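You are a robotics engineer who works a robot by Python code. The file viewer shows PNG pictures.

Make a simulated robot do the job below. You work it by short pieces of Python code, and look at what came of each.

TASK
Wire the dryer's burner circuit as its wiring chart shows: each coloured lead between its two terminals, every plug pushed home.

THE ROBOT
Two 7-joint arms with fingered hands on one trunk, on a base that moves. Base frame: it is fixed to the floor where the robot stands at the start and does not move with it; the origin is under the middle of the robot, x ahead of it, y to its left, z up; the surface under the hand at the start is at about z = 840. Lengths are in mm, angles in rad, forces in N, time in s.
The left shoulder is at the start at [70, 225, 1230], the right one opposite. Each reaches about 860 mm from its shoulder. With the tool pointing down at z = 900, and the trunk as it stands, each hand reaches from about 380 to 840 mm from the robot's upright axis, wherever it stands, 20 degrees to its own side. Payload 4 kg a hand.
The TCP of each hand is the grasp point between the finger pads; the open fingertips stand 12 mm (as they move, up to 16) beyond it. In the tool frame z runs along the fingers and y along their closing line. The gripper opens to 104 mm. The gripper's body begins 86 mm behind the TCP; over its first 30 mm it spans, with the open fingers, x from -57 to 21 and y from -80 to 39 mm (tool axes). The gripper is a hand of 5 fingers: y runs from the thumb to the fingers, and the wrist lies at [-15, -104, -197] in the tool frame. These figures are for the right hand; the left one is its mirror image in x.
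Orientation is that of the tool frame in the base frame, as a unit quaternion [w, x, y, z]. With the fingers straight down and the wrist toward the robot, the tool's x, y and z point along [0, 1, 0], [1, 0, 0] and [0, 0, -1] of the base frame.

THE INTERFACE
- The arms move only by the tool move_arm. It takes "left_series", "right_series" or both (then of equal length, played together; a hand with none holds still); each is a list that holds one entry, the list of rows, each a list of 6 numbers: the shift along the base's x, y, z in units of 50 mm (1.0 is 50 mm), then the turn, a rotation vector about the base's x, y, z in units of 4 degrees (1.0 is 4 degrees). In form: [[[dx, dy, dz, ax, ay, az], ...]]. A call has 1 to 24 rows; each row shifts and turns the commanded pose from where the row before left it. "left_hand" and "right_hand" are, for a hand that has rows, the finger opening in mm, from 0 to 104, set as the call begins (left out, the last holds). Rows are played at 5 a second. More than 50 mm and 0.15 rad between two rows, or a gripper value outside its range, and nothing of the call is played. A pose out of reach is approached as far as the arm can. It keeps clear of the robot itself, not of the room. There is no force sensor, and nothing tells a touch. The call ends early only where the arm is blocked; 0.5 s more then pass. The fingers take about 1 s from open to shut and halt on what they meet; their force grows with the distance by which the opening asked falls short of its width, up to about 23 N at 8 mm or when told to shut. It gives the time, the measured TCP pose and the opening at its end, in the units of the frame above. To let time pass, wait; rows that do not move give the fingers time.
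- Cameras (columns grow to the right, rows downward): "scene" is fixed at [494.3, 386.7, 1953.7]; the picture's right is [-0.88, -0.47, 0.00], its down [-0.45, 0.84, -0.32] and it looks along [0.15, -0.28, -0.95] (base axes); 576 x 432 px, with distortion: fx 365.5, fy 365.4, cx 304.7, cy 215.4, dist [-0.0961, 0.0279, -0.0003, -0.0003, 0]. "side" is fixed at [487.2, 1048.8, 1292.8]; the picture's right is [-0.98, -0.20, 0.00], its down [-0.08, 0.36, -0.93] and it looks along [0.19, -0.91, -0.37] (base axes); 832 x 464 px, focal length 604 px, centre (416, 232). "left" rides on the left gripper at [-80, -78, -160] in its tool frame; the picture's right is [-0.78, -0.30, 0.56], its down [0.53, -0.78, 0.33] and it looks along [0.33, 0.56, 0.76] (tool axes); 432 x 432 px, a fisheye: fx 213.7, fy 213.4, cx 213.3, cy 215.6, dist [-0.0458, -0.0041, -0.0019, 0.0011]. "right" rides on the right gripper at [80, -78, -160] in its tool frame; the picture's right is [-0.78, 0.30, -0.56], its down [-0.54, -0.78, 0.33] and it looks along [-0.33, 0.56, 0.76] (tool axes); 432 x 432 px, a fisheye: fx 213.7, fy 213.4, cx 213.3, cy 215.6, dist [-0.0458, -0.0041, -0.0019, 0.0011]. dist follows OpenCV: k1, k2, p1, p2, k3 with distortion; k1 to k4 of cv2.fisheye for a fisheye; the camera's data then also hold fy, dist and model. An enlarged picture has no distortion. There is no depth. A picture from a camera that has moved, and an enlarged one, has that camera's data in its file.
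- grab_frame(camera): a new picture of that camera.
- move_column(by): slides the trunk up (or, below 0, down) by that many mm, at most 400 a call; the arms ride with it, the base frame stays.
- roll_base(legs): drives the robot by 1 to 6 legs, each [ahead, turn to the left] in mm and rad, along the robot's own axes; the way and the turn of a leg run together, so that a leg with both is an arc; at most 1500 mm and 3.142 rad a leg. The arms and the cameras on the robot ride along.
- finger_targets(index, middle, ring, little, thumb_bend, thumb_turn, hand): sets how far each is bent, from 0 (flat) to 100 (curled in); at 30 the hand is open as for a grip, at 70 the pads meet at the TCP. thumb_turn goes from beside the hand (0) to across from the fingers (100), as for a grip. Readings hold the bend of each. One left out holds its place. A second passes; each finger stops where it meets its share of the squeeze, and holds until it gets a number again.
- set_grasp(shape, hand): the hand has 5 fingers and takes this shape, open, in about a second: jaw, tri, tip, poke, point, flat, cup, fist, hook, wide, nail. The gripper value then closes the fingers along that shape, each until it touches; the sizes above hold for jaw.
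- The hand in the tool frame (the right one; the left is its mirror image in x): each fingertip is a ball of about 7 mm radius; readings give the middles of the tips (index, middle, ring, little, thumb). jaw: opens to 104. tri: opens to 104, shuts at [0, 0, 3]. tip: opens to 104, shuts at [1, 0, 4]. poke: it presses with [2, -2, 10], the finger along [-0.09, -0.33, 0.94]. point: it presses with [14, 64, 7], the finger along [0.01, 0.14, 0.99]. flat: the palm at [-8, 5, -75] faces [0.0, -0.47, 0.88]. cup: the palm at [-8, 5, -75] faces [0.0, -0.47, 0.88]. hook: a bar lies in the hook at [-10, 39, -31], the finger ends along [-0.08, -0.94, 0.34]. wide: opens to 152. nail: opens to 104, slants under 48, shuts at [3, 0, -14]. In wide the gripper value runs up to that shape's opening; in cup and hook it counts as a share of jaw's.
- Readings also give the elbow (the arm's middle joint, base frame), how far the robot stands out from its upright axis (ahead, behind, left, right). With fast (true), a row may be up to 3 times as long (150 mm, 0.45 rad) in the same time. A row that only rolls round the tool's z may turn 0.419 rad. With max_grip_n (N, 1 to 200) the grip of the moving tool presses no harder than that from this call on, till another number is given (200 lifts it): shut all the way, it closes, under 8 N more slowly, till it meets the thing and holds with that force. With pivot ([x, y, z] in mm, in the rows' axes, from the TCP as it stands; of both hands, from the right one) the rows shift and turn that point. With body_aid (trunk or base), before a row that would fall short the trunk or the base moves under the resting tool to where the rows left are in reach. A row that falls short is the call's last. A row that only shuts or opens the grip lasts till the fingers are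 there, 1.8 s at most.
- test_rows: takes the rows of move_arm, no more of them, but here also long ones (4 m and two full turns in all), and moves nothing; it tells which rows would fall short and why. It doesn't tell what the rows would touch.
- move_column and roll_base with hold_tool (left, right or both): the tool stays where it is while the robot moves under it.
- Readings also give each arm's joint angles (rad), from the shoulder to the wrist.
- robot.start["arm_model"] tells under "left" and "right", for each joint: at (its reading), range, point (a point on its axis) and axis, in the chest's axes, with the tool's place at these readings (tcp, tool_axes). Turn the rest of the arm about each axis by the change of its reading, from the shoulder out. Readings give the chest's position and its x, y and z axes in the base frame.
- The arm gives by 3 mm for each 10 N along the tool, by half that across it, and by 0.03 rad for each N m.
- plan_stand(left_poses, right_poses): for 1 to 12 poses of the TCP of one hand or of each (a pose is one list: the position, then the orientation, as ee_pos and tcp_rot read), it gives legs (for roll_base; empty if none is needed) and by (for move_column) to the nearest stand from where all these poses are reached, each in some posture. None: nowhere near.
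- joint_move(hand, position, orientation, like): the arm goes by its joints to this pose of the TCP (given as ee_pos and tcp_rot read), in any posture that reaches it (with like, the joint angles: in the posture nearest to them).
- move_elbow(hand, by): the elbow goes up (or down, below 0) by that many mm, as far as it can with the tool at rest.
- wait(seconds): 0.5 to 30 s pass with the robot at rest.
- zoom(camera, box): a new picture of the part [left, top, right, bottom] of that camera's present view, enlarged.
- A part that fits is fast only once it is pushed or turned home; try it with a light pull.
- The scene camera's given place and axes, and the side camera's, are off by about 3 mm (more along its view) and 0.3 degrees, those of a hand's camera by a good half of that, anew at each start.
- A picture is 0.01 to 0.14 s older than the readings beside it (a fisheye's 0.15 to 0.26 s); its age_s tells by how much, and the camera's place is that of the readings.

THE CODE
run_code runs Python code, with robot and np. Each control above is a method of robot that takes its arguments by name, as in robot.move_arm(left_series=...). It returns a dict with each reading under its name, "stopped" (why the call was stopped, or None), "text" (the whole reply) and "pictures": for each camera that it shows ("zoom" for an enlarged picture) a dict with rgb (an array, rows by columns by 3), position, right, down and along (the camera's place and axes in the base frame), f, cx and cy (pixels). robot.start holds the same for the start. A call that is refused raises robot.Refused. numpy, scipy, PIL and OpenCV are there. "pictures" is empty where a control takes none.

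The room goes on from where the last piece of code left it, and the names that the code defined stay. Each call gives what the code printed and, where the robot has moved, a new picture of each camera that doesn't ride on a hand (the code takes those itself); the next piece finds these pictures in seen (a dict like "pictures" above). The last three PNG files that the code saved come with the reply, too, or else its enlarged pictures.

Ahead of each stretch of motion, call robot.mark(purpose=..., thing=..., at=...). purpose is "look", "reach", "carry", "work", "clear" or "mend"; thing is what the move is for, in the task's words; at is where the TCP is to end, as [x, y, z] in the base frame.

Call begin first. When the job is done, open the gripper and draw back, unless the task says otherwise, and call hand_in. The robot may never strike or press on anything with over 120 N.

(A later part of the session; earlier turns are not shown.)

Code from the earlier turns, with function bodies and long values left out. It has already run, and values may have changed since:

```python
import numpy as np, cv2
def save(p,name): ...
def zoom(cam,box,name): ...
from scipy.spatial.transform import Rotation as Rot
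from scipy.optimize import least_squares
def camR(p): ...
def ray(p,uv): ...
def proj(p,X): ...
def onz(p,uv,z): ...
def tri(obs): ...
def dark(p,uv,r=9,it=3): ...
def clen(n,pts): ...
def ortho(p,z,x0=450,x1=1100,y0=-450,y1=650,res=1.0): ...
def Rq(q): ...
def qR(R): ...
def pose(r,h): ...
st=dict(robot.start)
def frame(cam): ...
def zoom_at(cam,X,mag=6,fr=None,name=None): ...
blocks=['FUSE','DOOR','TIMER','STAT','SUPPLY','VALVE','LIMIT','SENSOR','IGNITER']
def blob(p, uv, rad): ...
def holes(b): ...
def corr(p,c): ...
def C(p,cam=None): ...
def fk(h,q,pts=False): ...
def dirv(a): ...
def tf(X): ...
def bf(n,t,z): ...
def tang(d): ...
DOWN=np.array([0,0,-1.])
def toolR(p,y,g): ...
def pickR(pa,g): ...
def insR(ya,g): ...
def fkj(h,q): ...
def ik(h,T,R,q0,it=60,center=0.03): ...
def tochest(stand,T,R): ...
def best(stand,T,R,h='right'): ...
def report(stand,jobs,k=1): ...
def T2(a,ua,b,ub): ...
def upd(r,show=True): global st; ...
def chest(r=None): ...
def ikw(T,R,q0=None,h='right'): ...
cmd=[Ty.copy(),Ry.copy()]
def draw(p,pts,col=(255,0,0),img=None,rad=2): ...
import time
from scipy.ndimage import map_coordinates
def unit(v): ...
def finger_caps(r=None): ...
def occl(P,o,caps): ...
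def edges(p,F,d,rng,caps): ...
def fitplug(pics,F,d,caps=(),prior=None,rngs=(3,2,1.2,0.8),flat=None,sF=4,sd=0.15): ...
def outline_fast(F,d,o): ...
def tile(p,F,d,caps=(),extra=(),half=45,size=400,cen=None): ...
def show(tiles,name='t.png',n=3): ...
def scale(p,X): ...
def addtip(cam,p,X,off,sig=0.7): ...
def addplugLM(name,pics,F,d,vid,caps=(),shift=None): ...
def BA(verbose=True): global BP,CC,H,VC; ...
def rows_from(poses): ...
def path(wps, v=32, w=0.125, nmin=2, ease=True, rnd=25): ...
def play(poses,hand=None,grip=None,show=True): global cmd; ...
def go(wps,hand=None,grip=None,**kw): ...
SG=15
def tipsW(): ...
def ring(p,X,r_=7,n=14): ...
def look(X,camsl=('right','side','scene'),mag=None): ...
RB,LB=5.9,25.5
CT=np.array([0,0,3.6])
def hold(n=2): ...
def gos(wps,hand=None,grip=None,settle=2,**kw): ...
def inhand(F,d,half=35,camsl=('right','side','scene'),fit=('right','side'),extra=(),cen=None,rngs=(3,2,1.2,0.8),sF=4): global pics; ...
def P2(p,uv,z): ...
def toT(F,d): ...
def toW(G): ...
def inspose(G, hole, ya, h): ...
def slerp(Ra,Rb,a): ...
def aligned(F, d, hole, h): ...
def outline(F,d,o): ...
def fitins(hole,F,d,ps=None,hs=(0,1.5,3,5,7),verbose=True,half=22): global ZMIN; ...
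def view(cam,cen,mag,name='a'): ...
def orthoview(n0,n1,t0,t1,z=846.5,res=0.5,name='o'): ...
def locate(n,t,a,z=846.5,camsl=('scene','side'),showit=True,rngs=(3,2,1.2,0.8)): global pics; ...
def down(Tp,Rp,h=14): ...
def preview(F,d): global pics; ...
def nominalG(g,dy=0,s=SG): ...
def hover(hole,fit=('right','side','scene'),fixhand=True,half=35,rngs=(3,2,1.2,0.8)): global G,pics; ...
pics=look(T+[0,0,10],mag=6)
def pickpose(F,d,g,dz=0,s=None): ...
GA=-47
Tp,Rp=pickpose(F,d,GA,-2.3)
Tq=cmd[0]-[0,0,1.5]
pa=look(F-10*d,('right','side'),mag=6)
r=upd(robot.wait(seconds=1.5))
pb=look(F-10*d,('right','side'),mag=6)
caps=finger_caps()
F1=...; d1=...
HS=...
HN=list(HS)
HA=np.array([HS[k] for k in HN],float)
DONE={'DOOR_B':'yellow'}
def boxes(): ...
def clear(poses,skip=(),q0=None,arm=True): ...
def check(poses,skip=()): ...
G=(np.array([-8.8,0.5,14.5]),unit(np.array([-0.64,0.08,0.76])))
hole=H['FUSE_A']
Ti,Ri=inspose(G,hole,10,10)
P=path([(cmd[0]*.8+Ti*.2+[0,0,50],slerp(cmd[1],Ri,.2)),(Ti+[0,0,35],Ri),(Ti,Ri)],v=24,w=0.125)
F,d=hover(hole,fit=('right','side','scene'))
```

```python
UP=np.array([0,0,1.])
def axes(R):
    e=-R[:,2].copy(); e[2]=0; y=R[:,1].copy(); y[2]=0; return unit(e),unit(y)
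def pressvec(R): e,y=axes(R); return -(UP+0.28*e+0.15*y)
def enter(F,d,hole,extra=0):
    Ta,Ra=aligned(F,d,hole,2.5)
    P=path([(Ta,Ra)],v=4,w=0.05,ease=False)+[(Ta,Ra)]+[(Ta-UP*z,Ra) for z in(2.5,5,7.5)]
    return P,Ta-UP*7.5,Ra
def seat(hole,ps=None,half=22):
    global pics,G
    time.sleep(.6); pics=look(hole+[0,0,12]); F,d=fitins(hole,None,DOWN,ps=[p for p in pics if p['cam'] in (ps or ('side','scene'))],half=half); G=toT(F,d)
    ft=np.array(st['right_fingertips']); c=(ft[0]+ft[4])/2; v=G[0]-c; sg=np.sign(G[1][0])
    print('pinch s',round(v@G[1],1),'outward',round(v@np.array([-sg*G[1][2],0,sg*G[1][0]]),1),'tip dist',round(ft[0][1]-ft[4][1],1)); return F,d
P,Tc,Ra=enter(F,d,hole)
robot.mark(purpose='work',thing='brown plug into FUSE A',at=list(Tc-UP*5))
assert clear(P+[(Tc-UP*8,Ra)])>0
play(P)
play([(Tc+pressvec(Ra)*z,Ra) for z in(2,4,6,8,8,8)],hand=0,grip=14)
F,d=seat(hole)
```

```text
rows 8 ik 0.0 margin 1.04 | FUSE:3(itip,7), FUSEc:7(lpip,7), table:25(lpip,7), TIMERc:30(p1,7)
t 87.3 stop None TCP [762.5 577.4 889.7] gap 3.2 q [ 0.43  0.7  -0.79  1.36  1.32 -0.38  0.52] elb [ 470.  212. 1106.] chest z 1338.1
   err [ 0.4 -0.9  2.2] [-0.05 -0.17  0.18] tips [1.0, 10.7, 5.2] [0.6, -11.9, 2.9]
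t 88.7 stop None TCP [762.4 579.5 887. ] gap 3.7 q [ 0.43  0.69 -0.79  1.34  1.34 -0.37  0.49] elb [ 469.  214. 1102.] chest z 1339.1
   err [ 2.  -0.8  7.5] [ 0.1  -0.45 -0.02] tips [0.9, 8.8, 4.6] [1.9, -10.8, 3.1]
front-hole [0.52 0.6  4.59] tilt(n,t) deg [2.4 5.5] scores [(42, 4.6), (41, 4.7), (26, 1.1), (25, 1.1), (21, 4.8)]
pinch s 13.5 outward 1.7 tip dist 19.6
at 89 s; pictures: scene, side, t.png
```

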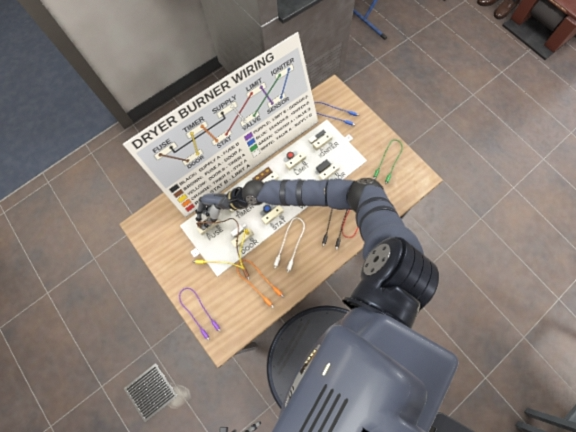

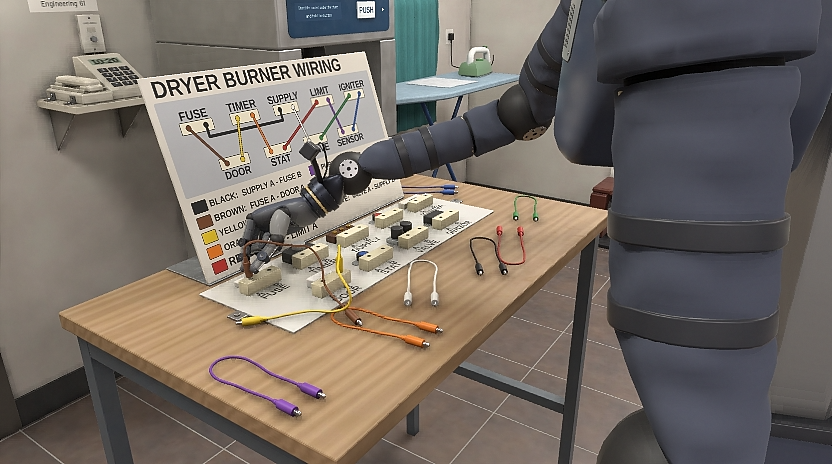

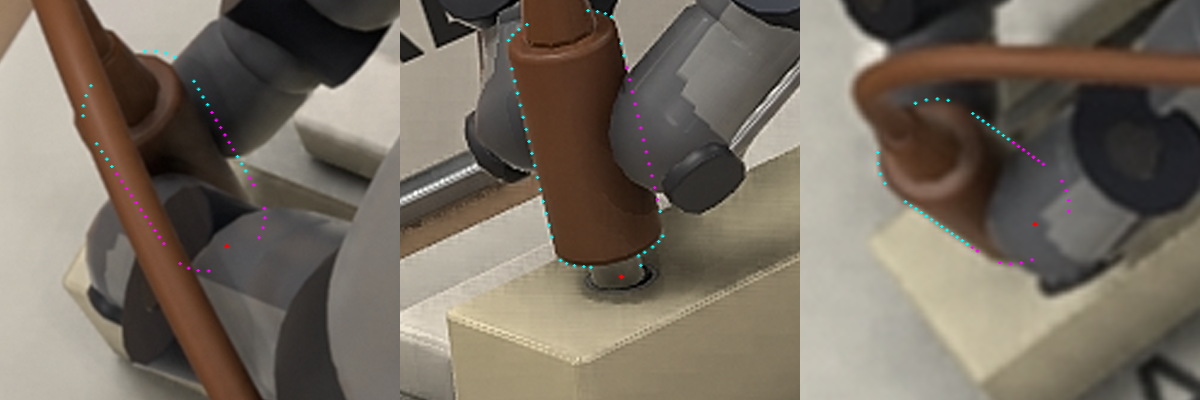

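```python
def upright(F,d,hole,k=1.0):
    ft=np.array(st['right_fingertips']); s=(G[0]-(ft[0]+ft[4])/2)@G[1]; off=F-s*d-hole; off[2]=0; print('pinch off axis',tf(off).round(1)); return -k*off
T1=cmd[0]+upright(F,d,hole,1.1)
play([((T1+cmd[0])/2,Ra),(T1,Ra),(T1,Ra),(T1,Ra)],hand=0,grip=16)
F,d=seat(hole)
```

```text
pinch off axis [1.1 1.9 0. ]
t 89.6 stop None TCP [761.8 576.3 884.7] gap 3.0 q [ 0.43  0.7  -0.79  1.35  1.35 -0.36  0.49] elb [ 470.  209. 1105.] chest z 1339.1
   err [ 2.6 -2.   5.2] [ 0.09 -0.59 -0.09] tips [2.7, 8.9, 5.6] [1.8, -9.5, 3.4]
front-hole [0.29 0.25 3.97] tilt(n,t) deg [0.2 4.6] scores [(48, 4.0), (47, 4.0), (35, 2.6), (35, 1.6), (28, 6.6)]
pinch s 11.9 outward 3.2 tip dist 18.4
at 90 s; pictures: scene, side, t.png
```

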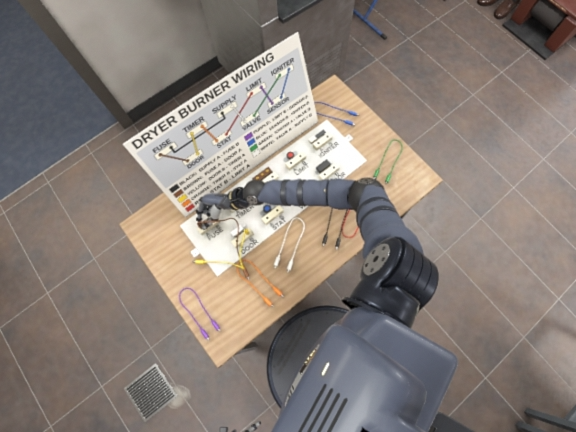

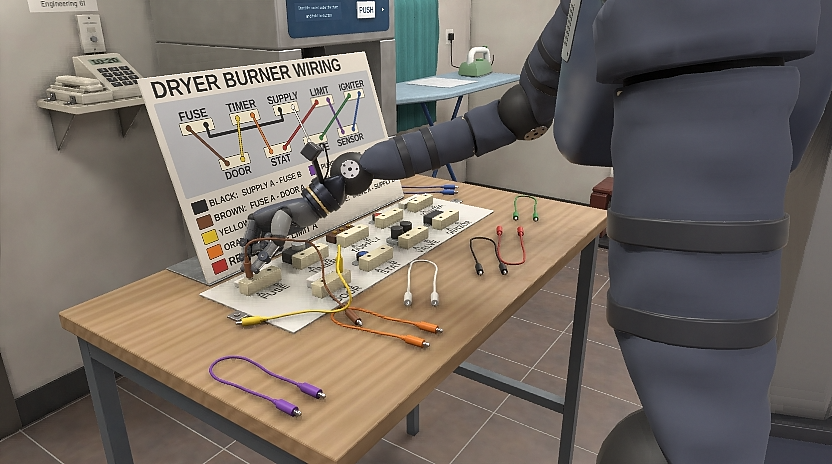

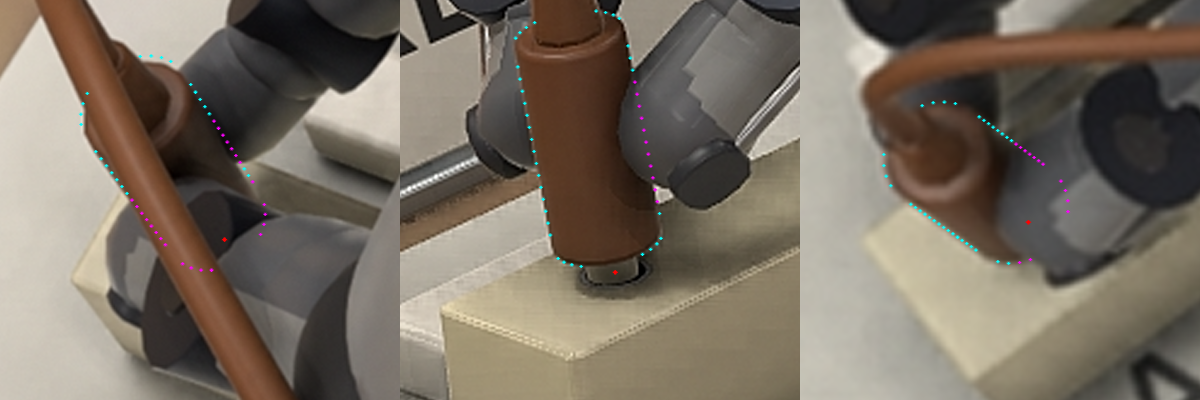

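```python
CQ=np.array([0.3,-0.3,3.8])
robot.mark(purpose='work',thing='press brown plug home in FUSE A',at=list(hole+[0,0,33]))
T1=Tc+UP*0.5
play([((T1+cmd[0])/2,Ra),(T1,Ra)],hand=0,grip=5)
top=hole+(F-hole)-d*(LB+8.5)
T2_=top-Ra@CQ
play([(T1,Ra),(T1,Ra)]+[(T1+(T2_-T1)*a,Ra) for a in(.3,.7,1,1,1)],hand=18)
F,d=seat(hole,half=35)
```

```text
t 90.5 stop None TCP [762.4 577.4 887.2] gap 1.1 q [ 0.43  0.7  -0.79  1.36  1.32 -0.38  0.52] elb [ 472.  215. 1109.] chest z 1337.8
   err [ 0.3 -1.  -0.8] [-0.13  0.1   0.22] tips [1.3, 7.3, 5.1] [-1.4, -11.7, 3.4]
t 92.4 stop None TCP [760.3 580.9 908.3] gap 18.0 q [ 0.43  0.72 -0.76  1.43  1.22 -0.42  0.65] elb [ 471.  209. 1112.] chest z 1337.9
   err [ 0.2 -1.9  0.8] [-0.21  0.03  0.18] tips [-0.6, 15.4, 4.6] [-0.4, -17.0, 2.6]
front-hole [0.11 0.33 4.05] tilt(n,t) deg [-1.1  4.3] scores [(55, 4.0), (55, 4.1), (48, 3.5), (45, 4.8), (41, 1.6)]
pinch s 34.0 outward 2.7 tip dist 32.4
at 93 s; pictures: scene, side, t.png
```

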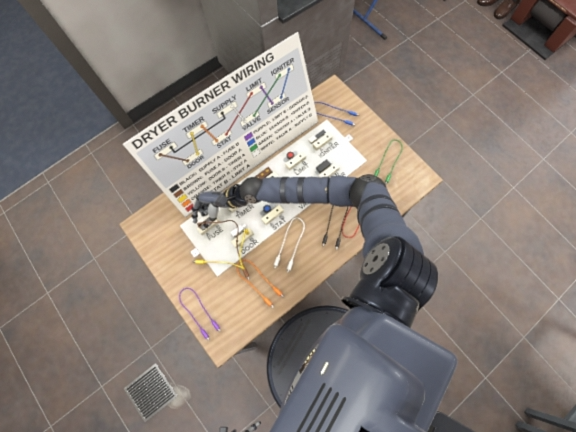

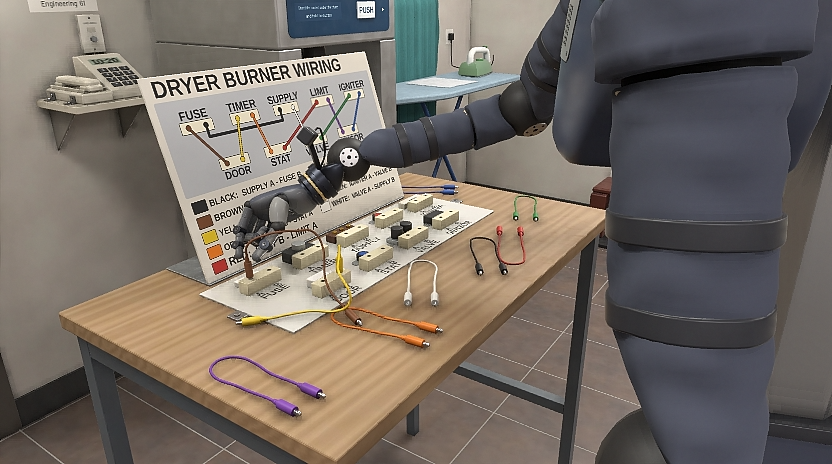

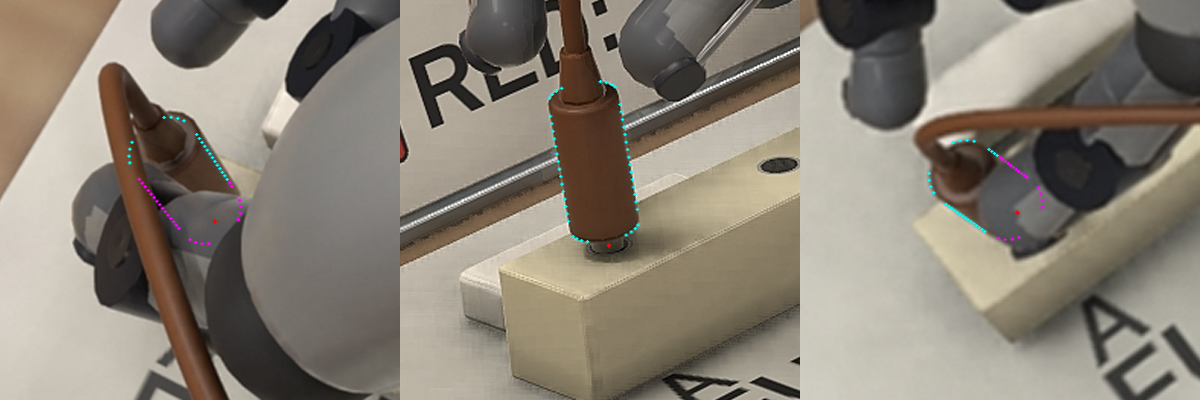

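```python
def edge_at(p,q,X,N,rng,pol=None):
    if 'lab' not in p: p['lab']=cv2.GaussianBlur(cv2.cvtColor(p['rgb'],cv2.COLOR_RGB2LAB).astype(np.float32),(0,0),0.9)*np.float32([0.6,1,1])
    uv=proj(q,X); n=unit(proj(q,X+N*.1)-uv); sc_=q['f']/((X-q['position'])@q['along']); h,w=p['rgb'].shape[:2]
    ss=np.arange(-rng*sc_-2,rng*sc_+2.01,0.5); xy=uv+np.outer(ss,n)
    if xy.min()<1 or xy[:,0].max()>w-2 or xy[:,1].max()>h-2: return None
    pr=np.array([map_coordinates(p['lab'][...,c],[xy[:,1],xy[:,0]],order=1) for c in range(3)]).T
    g=np.linalg.norm(pr[4:]-pr[:-4],axis=1); s=ss[2:-2]; j=np.argmax(g*np.exp(-0.5*(s/(rng*sc_*1.5))**2))
    if g[j]<6 or j in(0,len(g)-1): return None
    return uv+n*s[j],n,sc_,min(1,g[j]/20)
RV=(6.6,7.2)
def fittips(ps,plug=None,verbose=True,cen=None):
    T,R=pose(st,'right'); ft=np.array(st['right_fingertips']); tw=tipsW()
    back=[R@unit(np.array([0.1,0.4,-0.9])),R@unit(np.array([0.05,-0.45,-0.9]))]; nail=[R@unit(np.array([0,0.9,0.45])),R@unit(np.array([0,-0.9,0.45]))]
    others=[(T+R@HA[i,:3]+(R[:,1]*(ft[0][1]-11)*.6 if HN[i] in('idip','ipip') else R[:,1]*(ft[4][1]+11)*.6 if HN[i] in('tip','tmcp') else 0),HA[i,3]) for i in range(len(HN)) if HN[i] not in('itip','ttip','cam','brk')]
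    x=np.zeros(5); g=lambda x:[tw[0]+x[:3]+R[:,1]*x[3]+R[:,0]*x[4],tw[1]+x[:3]-R[:,1]*x[3]-R[:,0]*x[4]]
    for rng in(3,2,1.2,0.8):
        cs=g(x); E=[]; pts=[]
        for p in ps:
            q=C(p); o=q['position']
            for k in(0,1):
                v=unit(o-cs[k]); a=unit(np.cross(v,[0.01,0,1.])); b_=np.cross(v,a); bk=back[k]-v*(back[k]@v)
                N=np.array([a*np.cos(t)+b_*np.sin(t) for t in np.arange(36)*np.pi/18]); X=cs[k]+RV[k]*N
                caps=[(c,c,r_) for c,r_ in others]+[(cs[1-k],cs[1-k]+back[1-k]*18,7.5)]+([(plug[0],plug[0]-plug[1]*LB,6.2)] if plug else [])
                ok=(N@bk<0.15*np.linalg.norm(bk))&(N@nail[k]<0.62)&~occl(X,o,caps)
                for Xi,Ni in zip(X[ok],N[ok]):
                    e=edge_at(p,q,Xi,Ni,rng); pts.append((p,k,Ni))
                    if e: E.append((q,k,Ni)+e)
        def f(x):
            cs=g(x); return np.array([((proj(q,cs[k]+RV[k]*Ni)-t)@n)/s*w/0.3 for q,k,Ni,t,n,s,w in E]+list(x[:3]/1.2)+list(x[3:]/0.6))
        x=least_squares(f,x,loss='cauchy',max_nfev=15).x
    cs=g(x); c=(cs[0]+cs[1])/2
    if verbose:
        print('tip shift',tf(x[:3]).round(1),x[3:].round(1),'edges',len(E))
        show([tile(p,*(plug or (None,None)),extra=[cs[k]+RV[k]*Ni for pp,k,Ni in pts if pp is p],cen=c if cen is None else cen,half=30) for p in pics])
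    return c
c=fittips(pics[1:],(F,d)); e_,y_=axes(Ra); v=F-d*((F-c)@d)-c; print('axis-pinch: outward',-v@e_,'y',v@y_,'s',(F-c)@d)
```

```text
tip shift [0.1 0.3 1.3] [ 0.6 -0.7] edges 53
axis-pinch: outward 2.5231381502697747 y -0.43770908947501164 s 35.30212398810515
at 93 s; pictures: t.png
```

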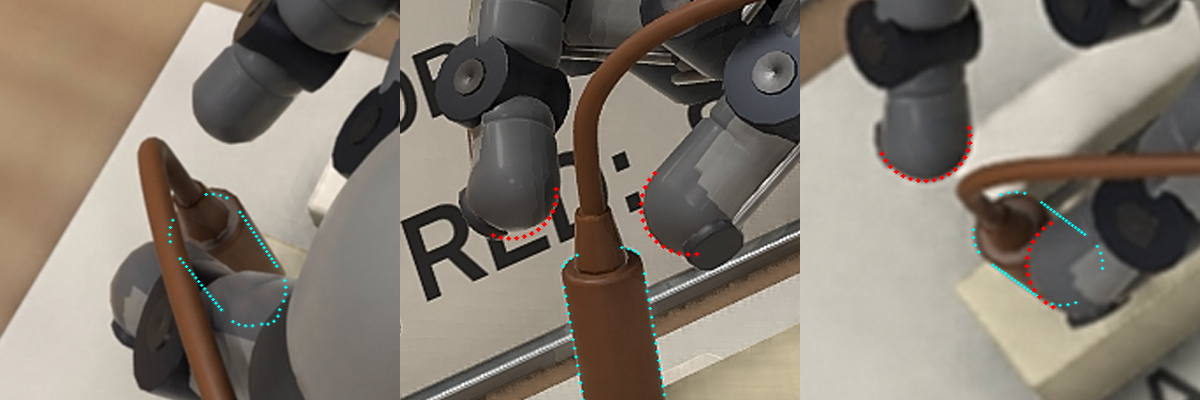

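```python
sp=F-d*32.5; T1=cmd[0]+(sp-c)
play([(T1,Ra)]*2); play([(T1,Ra)]*3,hand=0,grip=6)
lat=hole-sp; lat[2]=0
def pv(R,a=0.15,b=0.2): e,y=axes(R); return -(UP+a*e+b*y)
P=[(T1-UP*2+lat*.4,Ra),(T1-UP*4+lat*.9,Ra)]+[(T1-UP*4+lat+pv(Ra)*z,Ra) for z in(2,4,6,8,8,8)]
play(P,hand=0,grip=12)
F,d=seat(hole,half=30)
```

```text
t 93.0 stop None TCP [759.1 584.  905.9] gap 18.0 q [ 0.43  0.71 -0.77  1.42  1.22 -0.41  0.64] elb [ 468.  210. 1111.] chest z 1337.9
   err [-0.2 -0.9  1.4] [-0.13  0.1   0.22] tips [-0.6, 15.4, 4.6] [-0.4, -17.0, 2.6]
t 94.9 stop None TCP [759.8 584.5 906.1] gap 0.1 q [ 0.43  0.71 -0.77  1.42  1.22 -0.41  0.64] elb [ 468.  210. 1111.] chest z 1337.9
   err [ 0.5 -0.5  1.6] [-0.21  0.03  0.18] tips [1.9, 2.8, 4.3] [0.3, -12.2, 3.8]
t 96.7 stop None TCP [759.8 583.9 903.1] gap 0.1 q [ 0.43  0.71 -0.77  1.4   1.26 -0.39  0.6 ] elb [ 468.  208. 1109.] chest z 1338.8
   err [ 1.9  0.8 10.6] [ 0.52 -0.63  0.08] tips [1.7, 3.3, 3.7] [1.3, -12.4, 3.8]
time_s: 96.7
left_ee_pos: [520.0, 766.3, 508.7]
left_tcp_rot: [0.007, 0.263, 0.923, -0.28]
left_finger_gap: 103.5
left_shape: jaw
left_bend: [30.0, 30.0, 30.0, 30.0, 30.0, 97.0]
left_fingertips: [[-5.4, 57.9, 2.6], [11.3, 59.1, 4.0], [27.6, 60.5, -1.5], [43.4, 57.0, -19.5], [-0.4, -59.3, 1.8]]
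left_joint angles: [-0.157, 0.215, 0.023, 0.511, 0.871, -0.255, 0.304]
left_elbow: [392.5, 746.0, 1018.1]
right_ee_pos: [924.9, 250.7, 903.1]
right_tcp_rot: [-0.27, 0.711, 0.57, 0.311]
right_finger_gap: 0.1
right_shape: tip
right_bend: [70.0, 100.0, 100.0, 100.0, 69.0, 100.0]
right_fingertips: [[1.7, 3.3, 3.7], [-8.9, -3.6, -59.9], [-25.4, -5.0, -64.7], [-37.1, -5.6, -70.0], [1.3, -12.4, 3.8]]
right_joint angles: [0.429, 0.707, -0.771, 1.401, 1.258, -0.391, 0.597]
right_elbow: [512.3, 14.3, 1109.2]
right joints allow a turn about the tool's z of: [2.443, 0.0]
trunk travel left (down, up): [-834.0, 106.0]
robot x, y, heading: [343.7, 453.2, -0.038]
stands out: [626.0, 270.0, 414.0, 508.0]
chest position: [338.6, 450.8, 1338.8]
chest axes: [[0.9992, -0.041, 0.0016], [0.041, 0.9992, -0.0005], [-0.0015, 0.0006, 1.0]]
Traceback (most recent call last):
  File "code62", line 7, in <module>
    play(P,hand=0,grip=12)
    ~~~~^^^^^^^^^^^^^^^^^^
  File "code25", line 39, in play
    if r['stopped'] or np.linalg.norm(e)>8: print(r['text']); raise RuntimeError('move fell short')
                                                              ^^^^^^^^^^^^^^^^^^^^^^^^^^^^^^^^^^^^^
RuntimeError: move fell short
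at 97 s; pictures: scene, side
```

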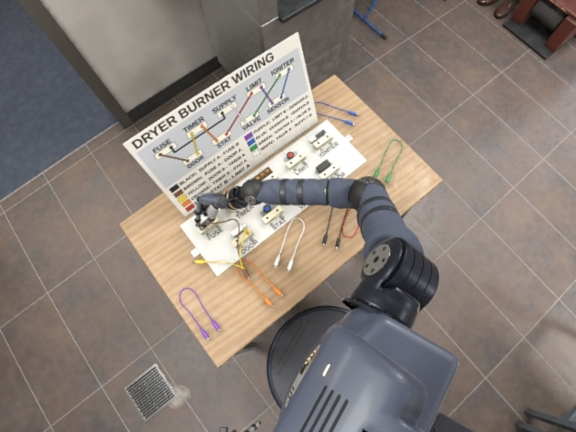

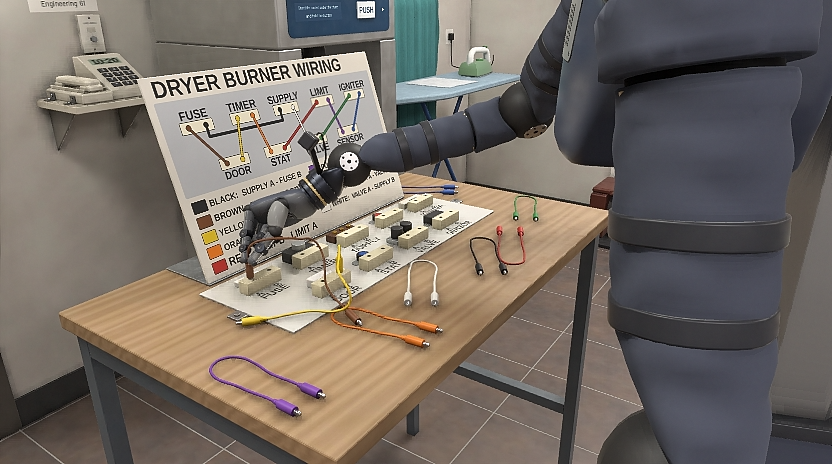

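```python
F,d=seat(hole,half=30)
```

```text
front-hole [-0.02 -0.18  3.  ] tilt(n,t) deg [ 0.5 -2.3] scores [(28, 3.0), (28, 3.0), (28, 3.0), (24, -0.8), (21, 4.8)]
pinch s 31.3 outward -6.2 tip dist 15.7
at 97 s; pictures: t.png
```

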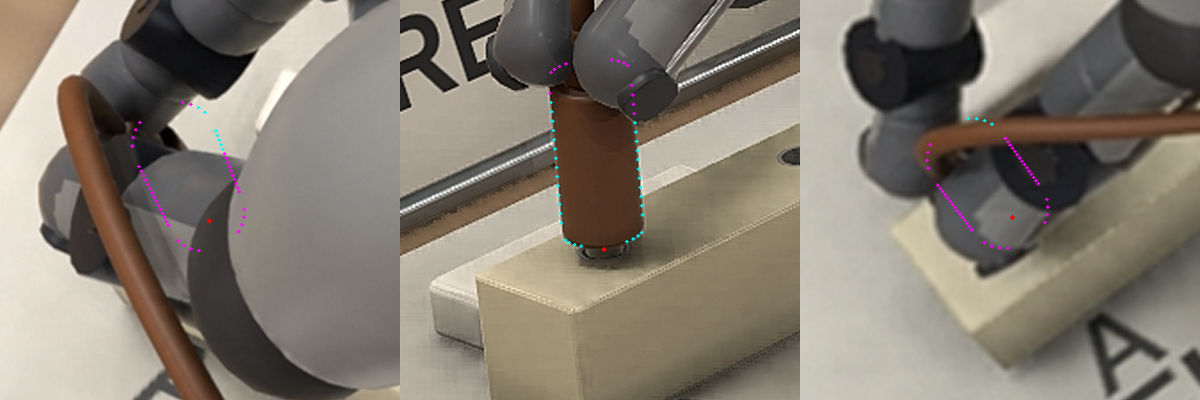

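```python
c=fittips(pics[1:],(F,d)); e_,y_=axes(Ra); v=F-d*((F-c)@d)-c; print('axis-pinch: outward',-v@e_,'y',v@y_,'s',(F-c)@d)
c0,Rc=chest(); Tf,Rf,_,_=fkj('right',st['right_joint angles']); print('FK-TCP',tf(c0+Rc@Tf-pose(st,'right')[0]))
zoom('side',[215,120,375,300],'a')
```

```text
tip shift [ 0.1 -0.9  0.5] [-0.7  0.4] edges 41
axis-pinch: outward -5.447480527828078 y 3.3930588381217346 s 31.841866060875873
FK-TCP [ 0.08 -0.91 -0.2 ]
at 97 s; pictures: t.png, a.png
```

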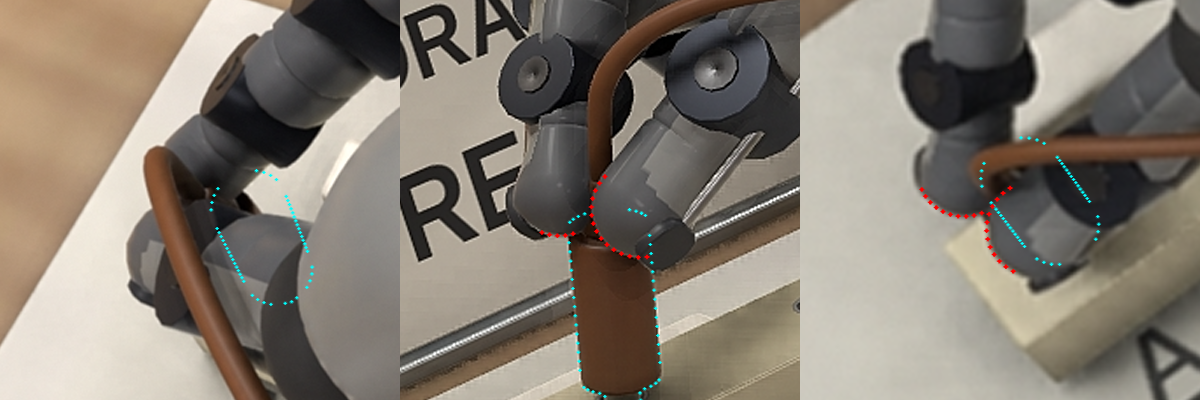

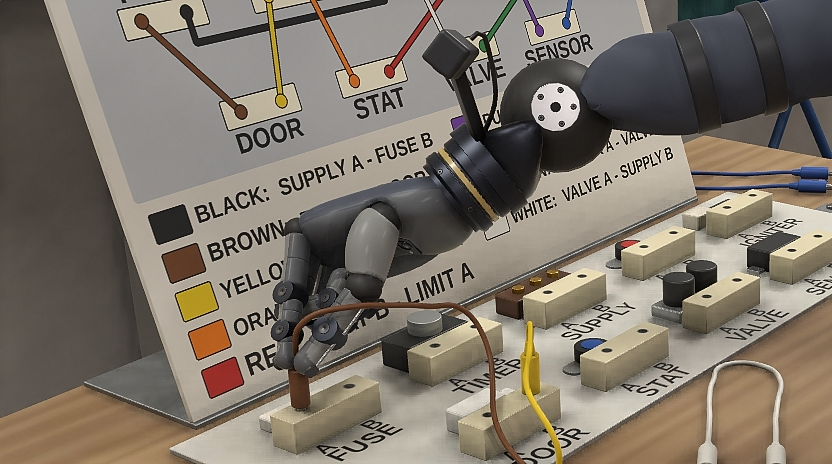

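```python
def play(poses,hand=None,grip=None,show=True,tol=16):
    global cmd
    for i in range(0,len(poses),24):
        ch=poses[i:i+24]; kw={}
        if hand is not None and i==0: kw['right_hand']=hand
        if grip is not None and i==0: kw['max_grip_n']=grip
        r=upd(robot.move_arm(right_series=[rows_from(ch)],**kw),False); cmd=[ch[-1][0].copy(),ch[-1][1].copy()]
        T,R=pose(r,'right'); e=T-cmd[0]; er=np.degrees(Rot.from_matrix(R@cmd[1].T).as_rotvec())
        if show: print('t',r['time_s'],'TCP',tf(T).round(1),'err',tf(e).round(1),round(np.linalg.norm(er),1),'tips',r['right_fingertips'][0],r['right_fingertips'][4],'q',np.array(r['right_joint angles']).round(1))
        if r['stopped'] or np.linalg.norm(e)>tol: print(r['text']); raise RuntimeError('move fell short')
    return r
lat=hole-c; lat[2]=0; print(tf(lat))
T1=cmd[0].copy()
play([(T1+UP*2+lat*.5,Ra),(T1+UP*3+lat,Ra),(T1+UP*3+lat,Ra),(T1+UP*3+lat,Ra)])
F,d=seat(hole,half=30); c=fittips(pics[1:],(F,d),cen=hole+[0,0,18]); print('pinch-hole',tf(c-hole))
```

```text
[ 4.04 -3.18  0.  ]
t 97.6 TCP [762.7 580.2 900.6] err [0.6 0.3 5.1] 0.3 tips [1.7, 3.3, 3.7] [1.3, -12.4, 3.8] q [ 0.4  0.7 -0.8  1.4  1.3 -0.4  0.6]
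front-hole [-0.16 -0.17  0.71] tilt(n,t) deg [-3.4 -1. ] scores [(36, 0.7), (34, 0.6), (34, 0.4), (22, 2.9), (19, 5.3)]
pinch s 31.3 outward -0.9 tip dist 15.7
tip shift [ 0.  -0.8  0.7] [-0.8  0.4] edges 40
pinch-hole [-1.28 -0.44 32.76]
at 98 s; pictures: scene, side, t.png
```

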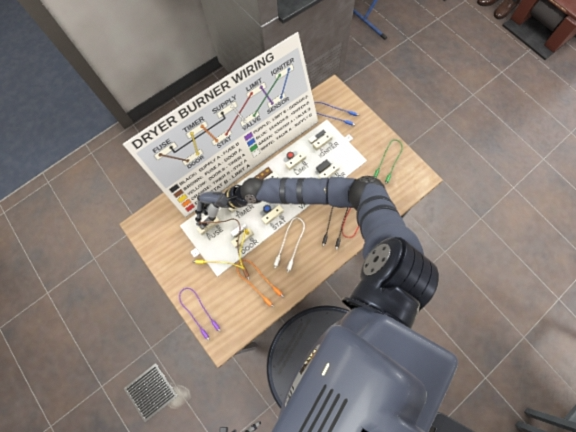

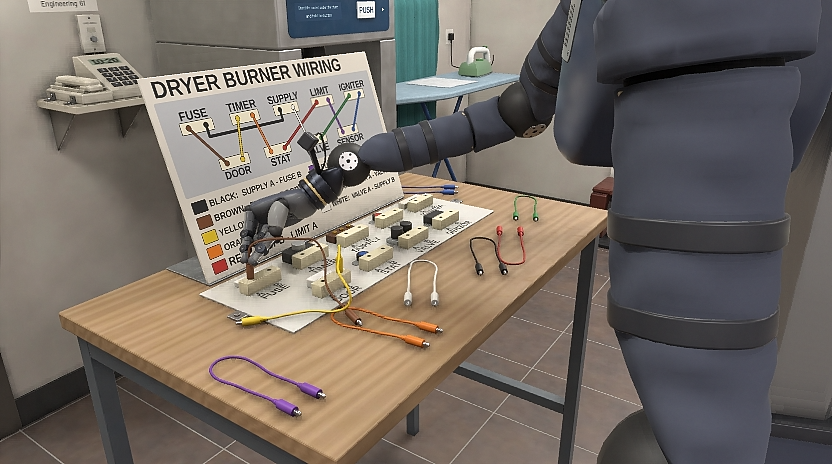

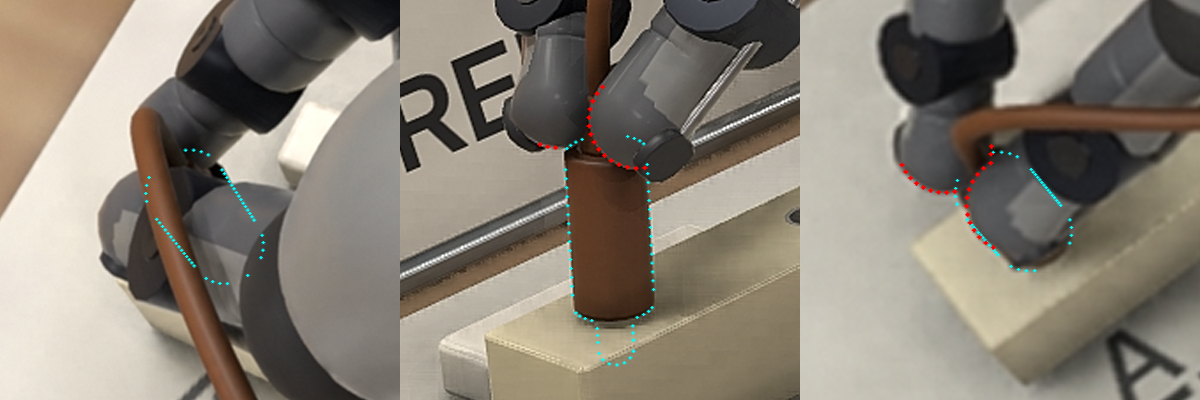

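```python
lat=hole-c; lat[2]=0
T1=cmd[0].copy()
play([(T1-UP*1.5+lat*.8,Ra),(T1-UP*3+lat*.8,Ra),(T1-UP*4+lat*.8,Ra),(T1-UP*4+lat*.8,Ra),(T1-UP*4+lat*.8,Ra)])
F,d=seat(hole,half=30); c=fittips(pics[1:],(F,d),cen=hole+[0,0,18]); print('pinch-hole',tf(c-hole))
```

```text
t 98.7 TCP [763.5 581.8 899.1] err [0.5 1.5 7.6] 0.5 tips [1.7, 3.3, 3.7] [1.3, -12.4, 3.8] q [ 0.4  0.7 -0.8  1.4  1.3 -0.4  0.6]
front-hole [ 0.06 -0.07 -0.3 ] tilt(n,t) deg [ 1.  -0.8] scores [(36, -0.3), (36, -0.3), (26, 0.7), (21, 2.9), (20, 5.0)]
pinch s 30.8 outward -2.6 tip dist 15.7
tip shift [ 0.8 -1.1  1. ] [-0.8  0.3] edges 40
pinch-hole [ 0.28  0.86 31.53]
at 99 s; pictures: scene, side, t.png
```

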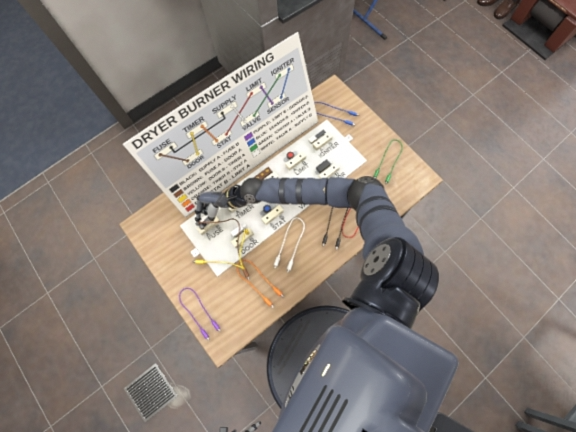

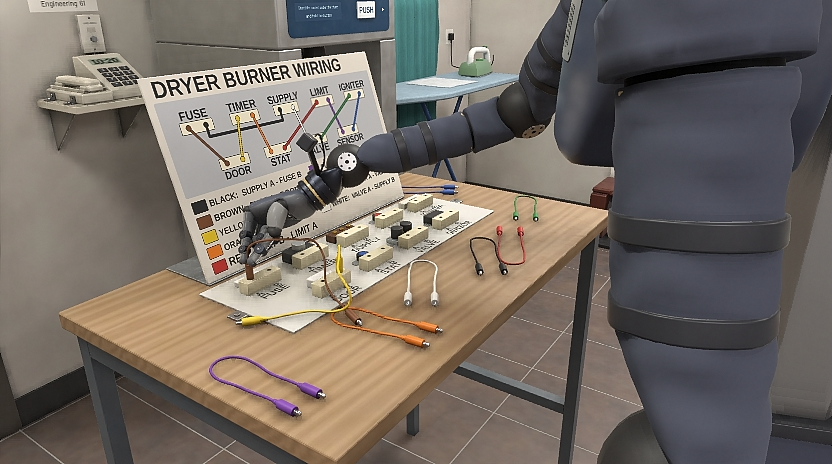

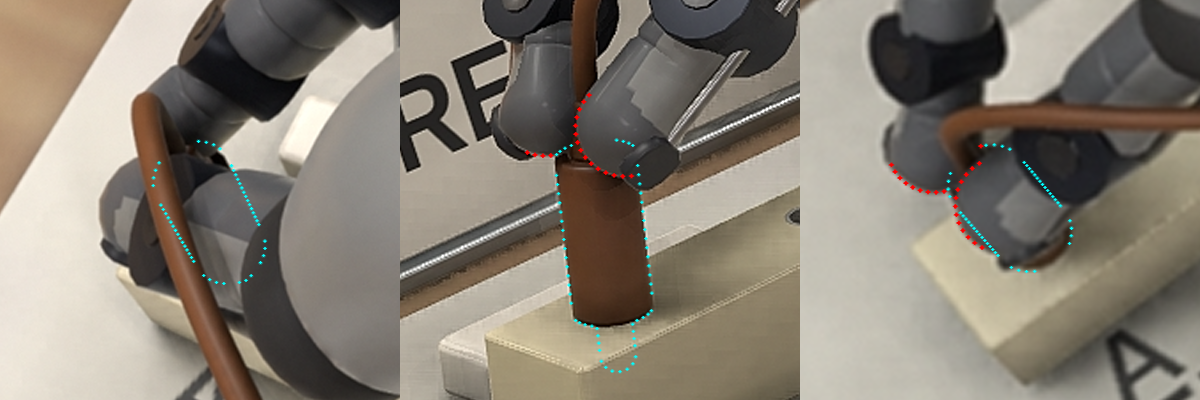

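```python
robot.mark(purpose='work',thing='light pull on brown plug in FUSE A',at=list(cmd[0]+UP*9.5))
T1=cmd[0].copy(); Tu=T1+UP*9.5+tf([0,0,0])+dirv(0)*0.3+dirv(90)*0.5
play([(T1+(Tu-T1)*a,Ra) for a in(.4,.75,1,1,1)],hand=0,grip=8)
F,d=seat(hole,half=30); DONE['FUSE_A']='brown'
orthoview(480,800,400,740)
```

```text
t 99.8 TCP [763.  581.5 901.8] err [-0.4  0.7  0.8] 0.4 tips [5.0, 5.0, 3.8] [0.5, -10.5, 3.0] q [ 0.4  0.7 -0.8  1.4  1.3 -0.4  0.6]
front-hole [ 0.09 -0.13 -0.22] tilt(n,t) deg [-0.3  0.3] scores [(40, -0.2), (40, -0.2), (40, -0.3), (34, 0.0), (24, 4.5)]
pinch s 34.5 outward -2.3 tip dist 15.5
at 100 s; pictures: scene, side, t.png, o.png
```

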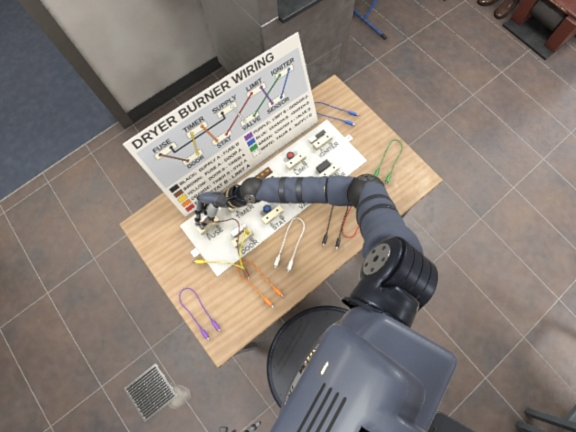

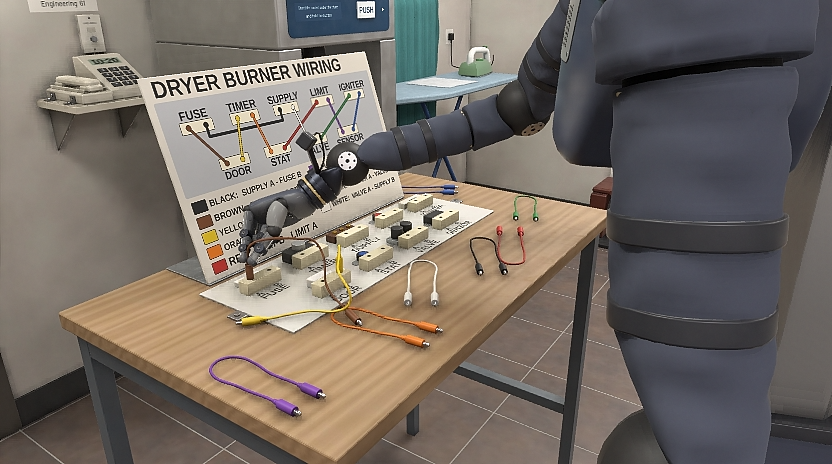

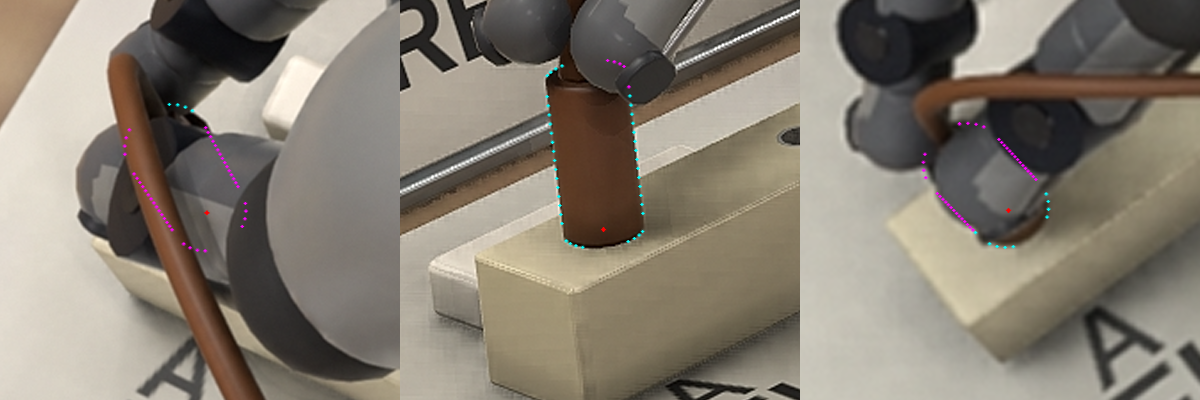

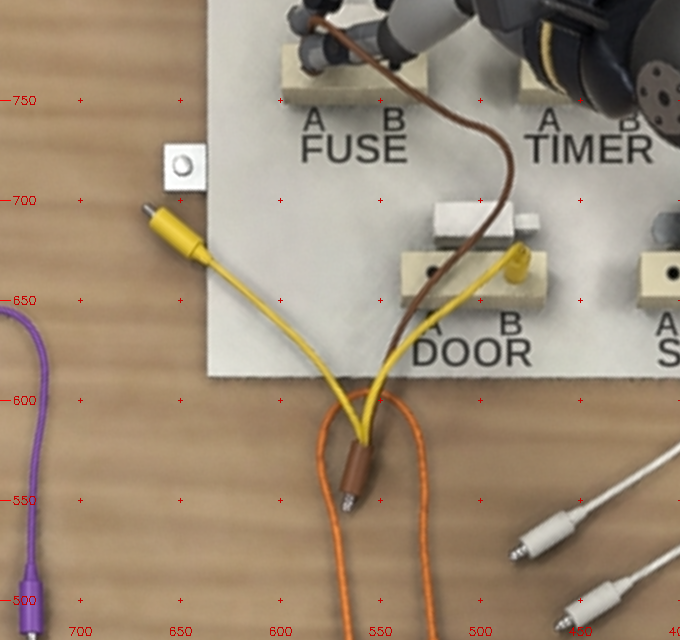

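```python
F,d=locate(692,662,43)
GA=-47
Tp,Rp=pickpose(F,d,GA,-2.0,s=14.5); e_,y_=axes(Rp)
print('thumb open',tf(F-14.5*d-y_*17))
Tr=cmd[0]-cmd[1][:,2]*28+axes(cmd[1])[1]*6
P=path([(Tr,cmd[1]),(Tr+UP*35+dirv(150)*15,slerp(cmd[1],Rp,.15)),(Tp+UP*90,slerp(cmd[1],Rp,.9)),(Tp+UP*45,Rp),(Tp+UP*14+y_*1.5,Rp)],v=26)
P2_=[(Tp+UP*8+y_*1.5,Rp),(Tp+UP*5+y_*2.5,Rp),(Tp+UP*2.5+y_*5,Rp),(Tp+y_*7,Rp),(Tp+y_*7,Rp)]
print(check(P+P2_))
```

```text
plug F [691.1 661.2 846.5] ang 49.7 dz -0.052 [61, 63] 0.11
thumb open [694.65 639.2  847.25]
rows 30 ik 0.0 margin 0.73 | plug FUSE_A:-0(ttip,0), table:6(idip,28), plug DOOR_B:8(cam,28), DOOR:27(cam,28)
-0.2476180636734
at 100 s; pictures: scene, side, l.png
```

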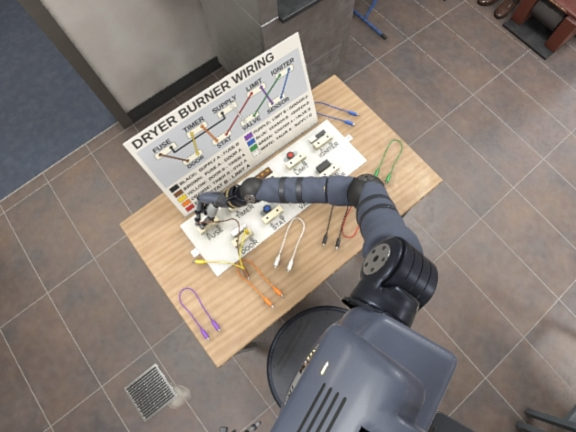

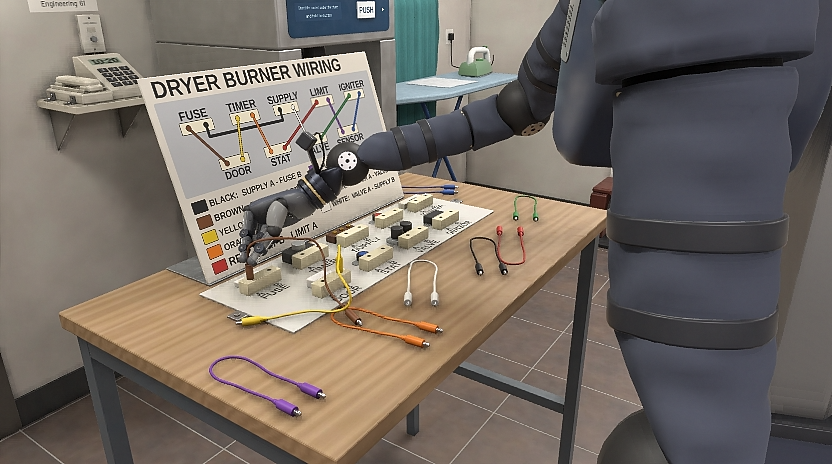

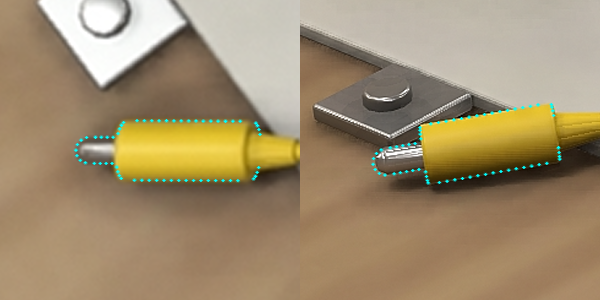

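```python
GA=-49
Tp,Rp=pickpose(F,d,GA,-2.0,s=14.5); e_,y_=axes(Rp)
robot.mark(purpose='clear',thing='brown plug in FUSE A',at=list(cmd[0]-cmd[1][:,2]*40))
play(hold(1),hand=20)
Tr=cmd[0]-cmd[1][:,2]*42+axes(cmd[1])[1]*8
P=path([(Tr,cmd[1]),(Tr+UP*35+dirv(150)*15,slerp(cmd[1],Rp,.15)),(Tp+UP*100,slerp(cmd[1],Rp,.9)),(Tp+UP*45,Rp),(Tp+UP*14+y_*1.5,Rp)],v=30,w=0.135)
P2_=[(Tp+UP*8+y_*1.5,Rp),(Tp+UP*5+y_*2.5,Rp),(Tp+UP*2.5+y_*5,Rp),(Tp+y_*7,Rp),(Tp+y_*7,Rp)]
print(check(P+P2_,skip=['plug FUSE_A']))
robot.mark(purpose='reach',thing='yellow lead, second plug',at=list(Tp+y_*7))
play(P); play(P2_); time.sleep(.6)
pics=look(F-10*d,('right','side','scene')); F,d,n,e=fitplug(pics[:2],F+y_*2,d,caps=finger_caps()); print(tf(F),tang(d),d[2],n,e)
c=fittips(pics[1:2],(F,d)); print('pinch',tf(c),'plug pt',tf(F-14.5*d))
```

```text
t 100.8 TCP [764.  580.1 900.8] err [ 0.7 -0.7 -0.2] 0.1 tips [0.1, 16.4, 3.8] [-0.6, -17.7, 2.8] q [ 0.5  0.7 -0.8  1.4  1.3 -0.4  0.6]
rows 28 ik 0.0 margin 0.77 | table:6(idip,26), plug DOOR_B:9(cam,26), DOOR:32(cam,26), FUSE:35(ttip,0)
6.212541167240033
t 105.9 TCP [677.1 646.9 862. ] err [-1.9 -2.4  0. ] 0.4 tips [0.1, 16.4, 3.8] [-0.6, -17.7, 2.8] q [ 0.5  0.5 -0.8  1.4  1.6 -0.9 -2.2]
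t 107.1 TCP [674.6 652.3 850.7] err [-0.2 -0.6  2.7] 0.2 tips [0.1, 15.9, 3.6] [-0.6, -18.1, 3.3] q [ 0.5  0.5 -0.8  1.3  1.6 -0.9 -2.2]
[689.23 662.29 846.09] 50.338206226551705 -0.08173526131925828 [13, 45] 0.06156598028444142
tip shift [ 0.4 -0.1  1.1] [-0.1  0.1] edges 19
pinch [677.44 653.37 849.36] plug pt [680.01 651.17 847.27]
at 107 s; pictures: scene, side, t.png
```

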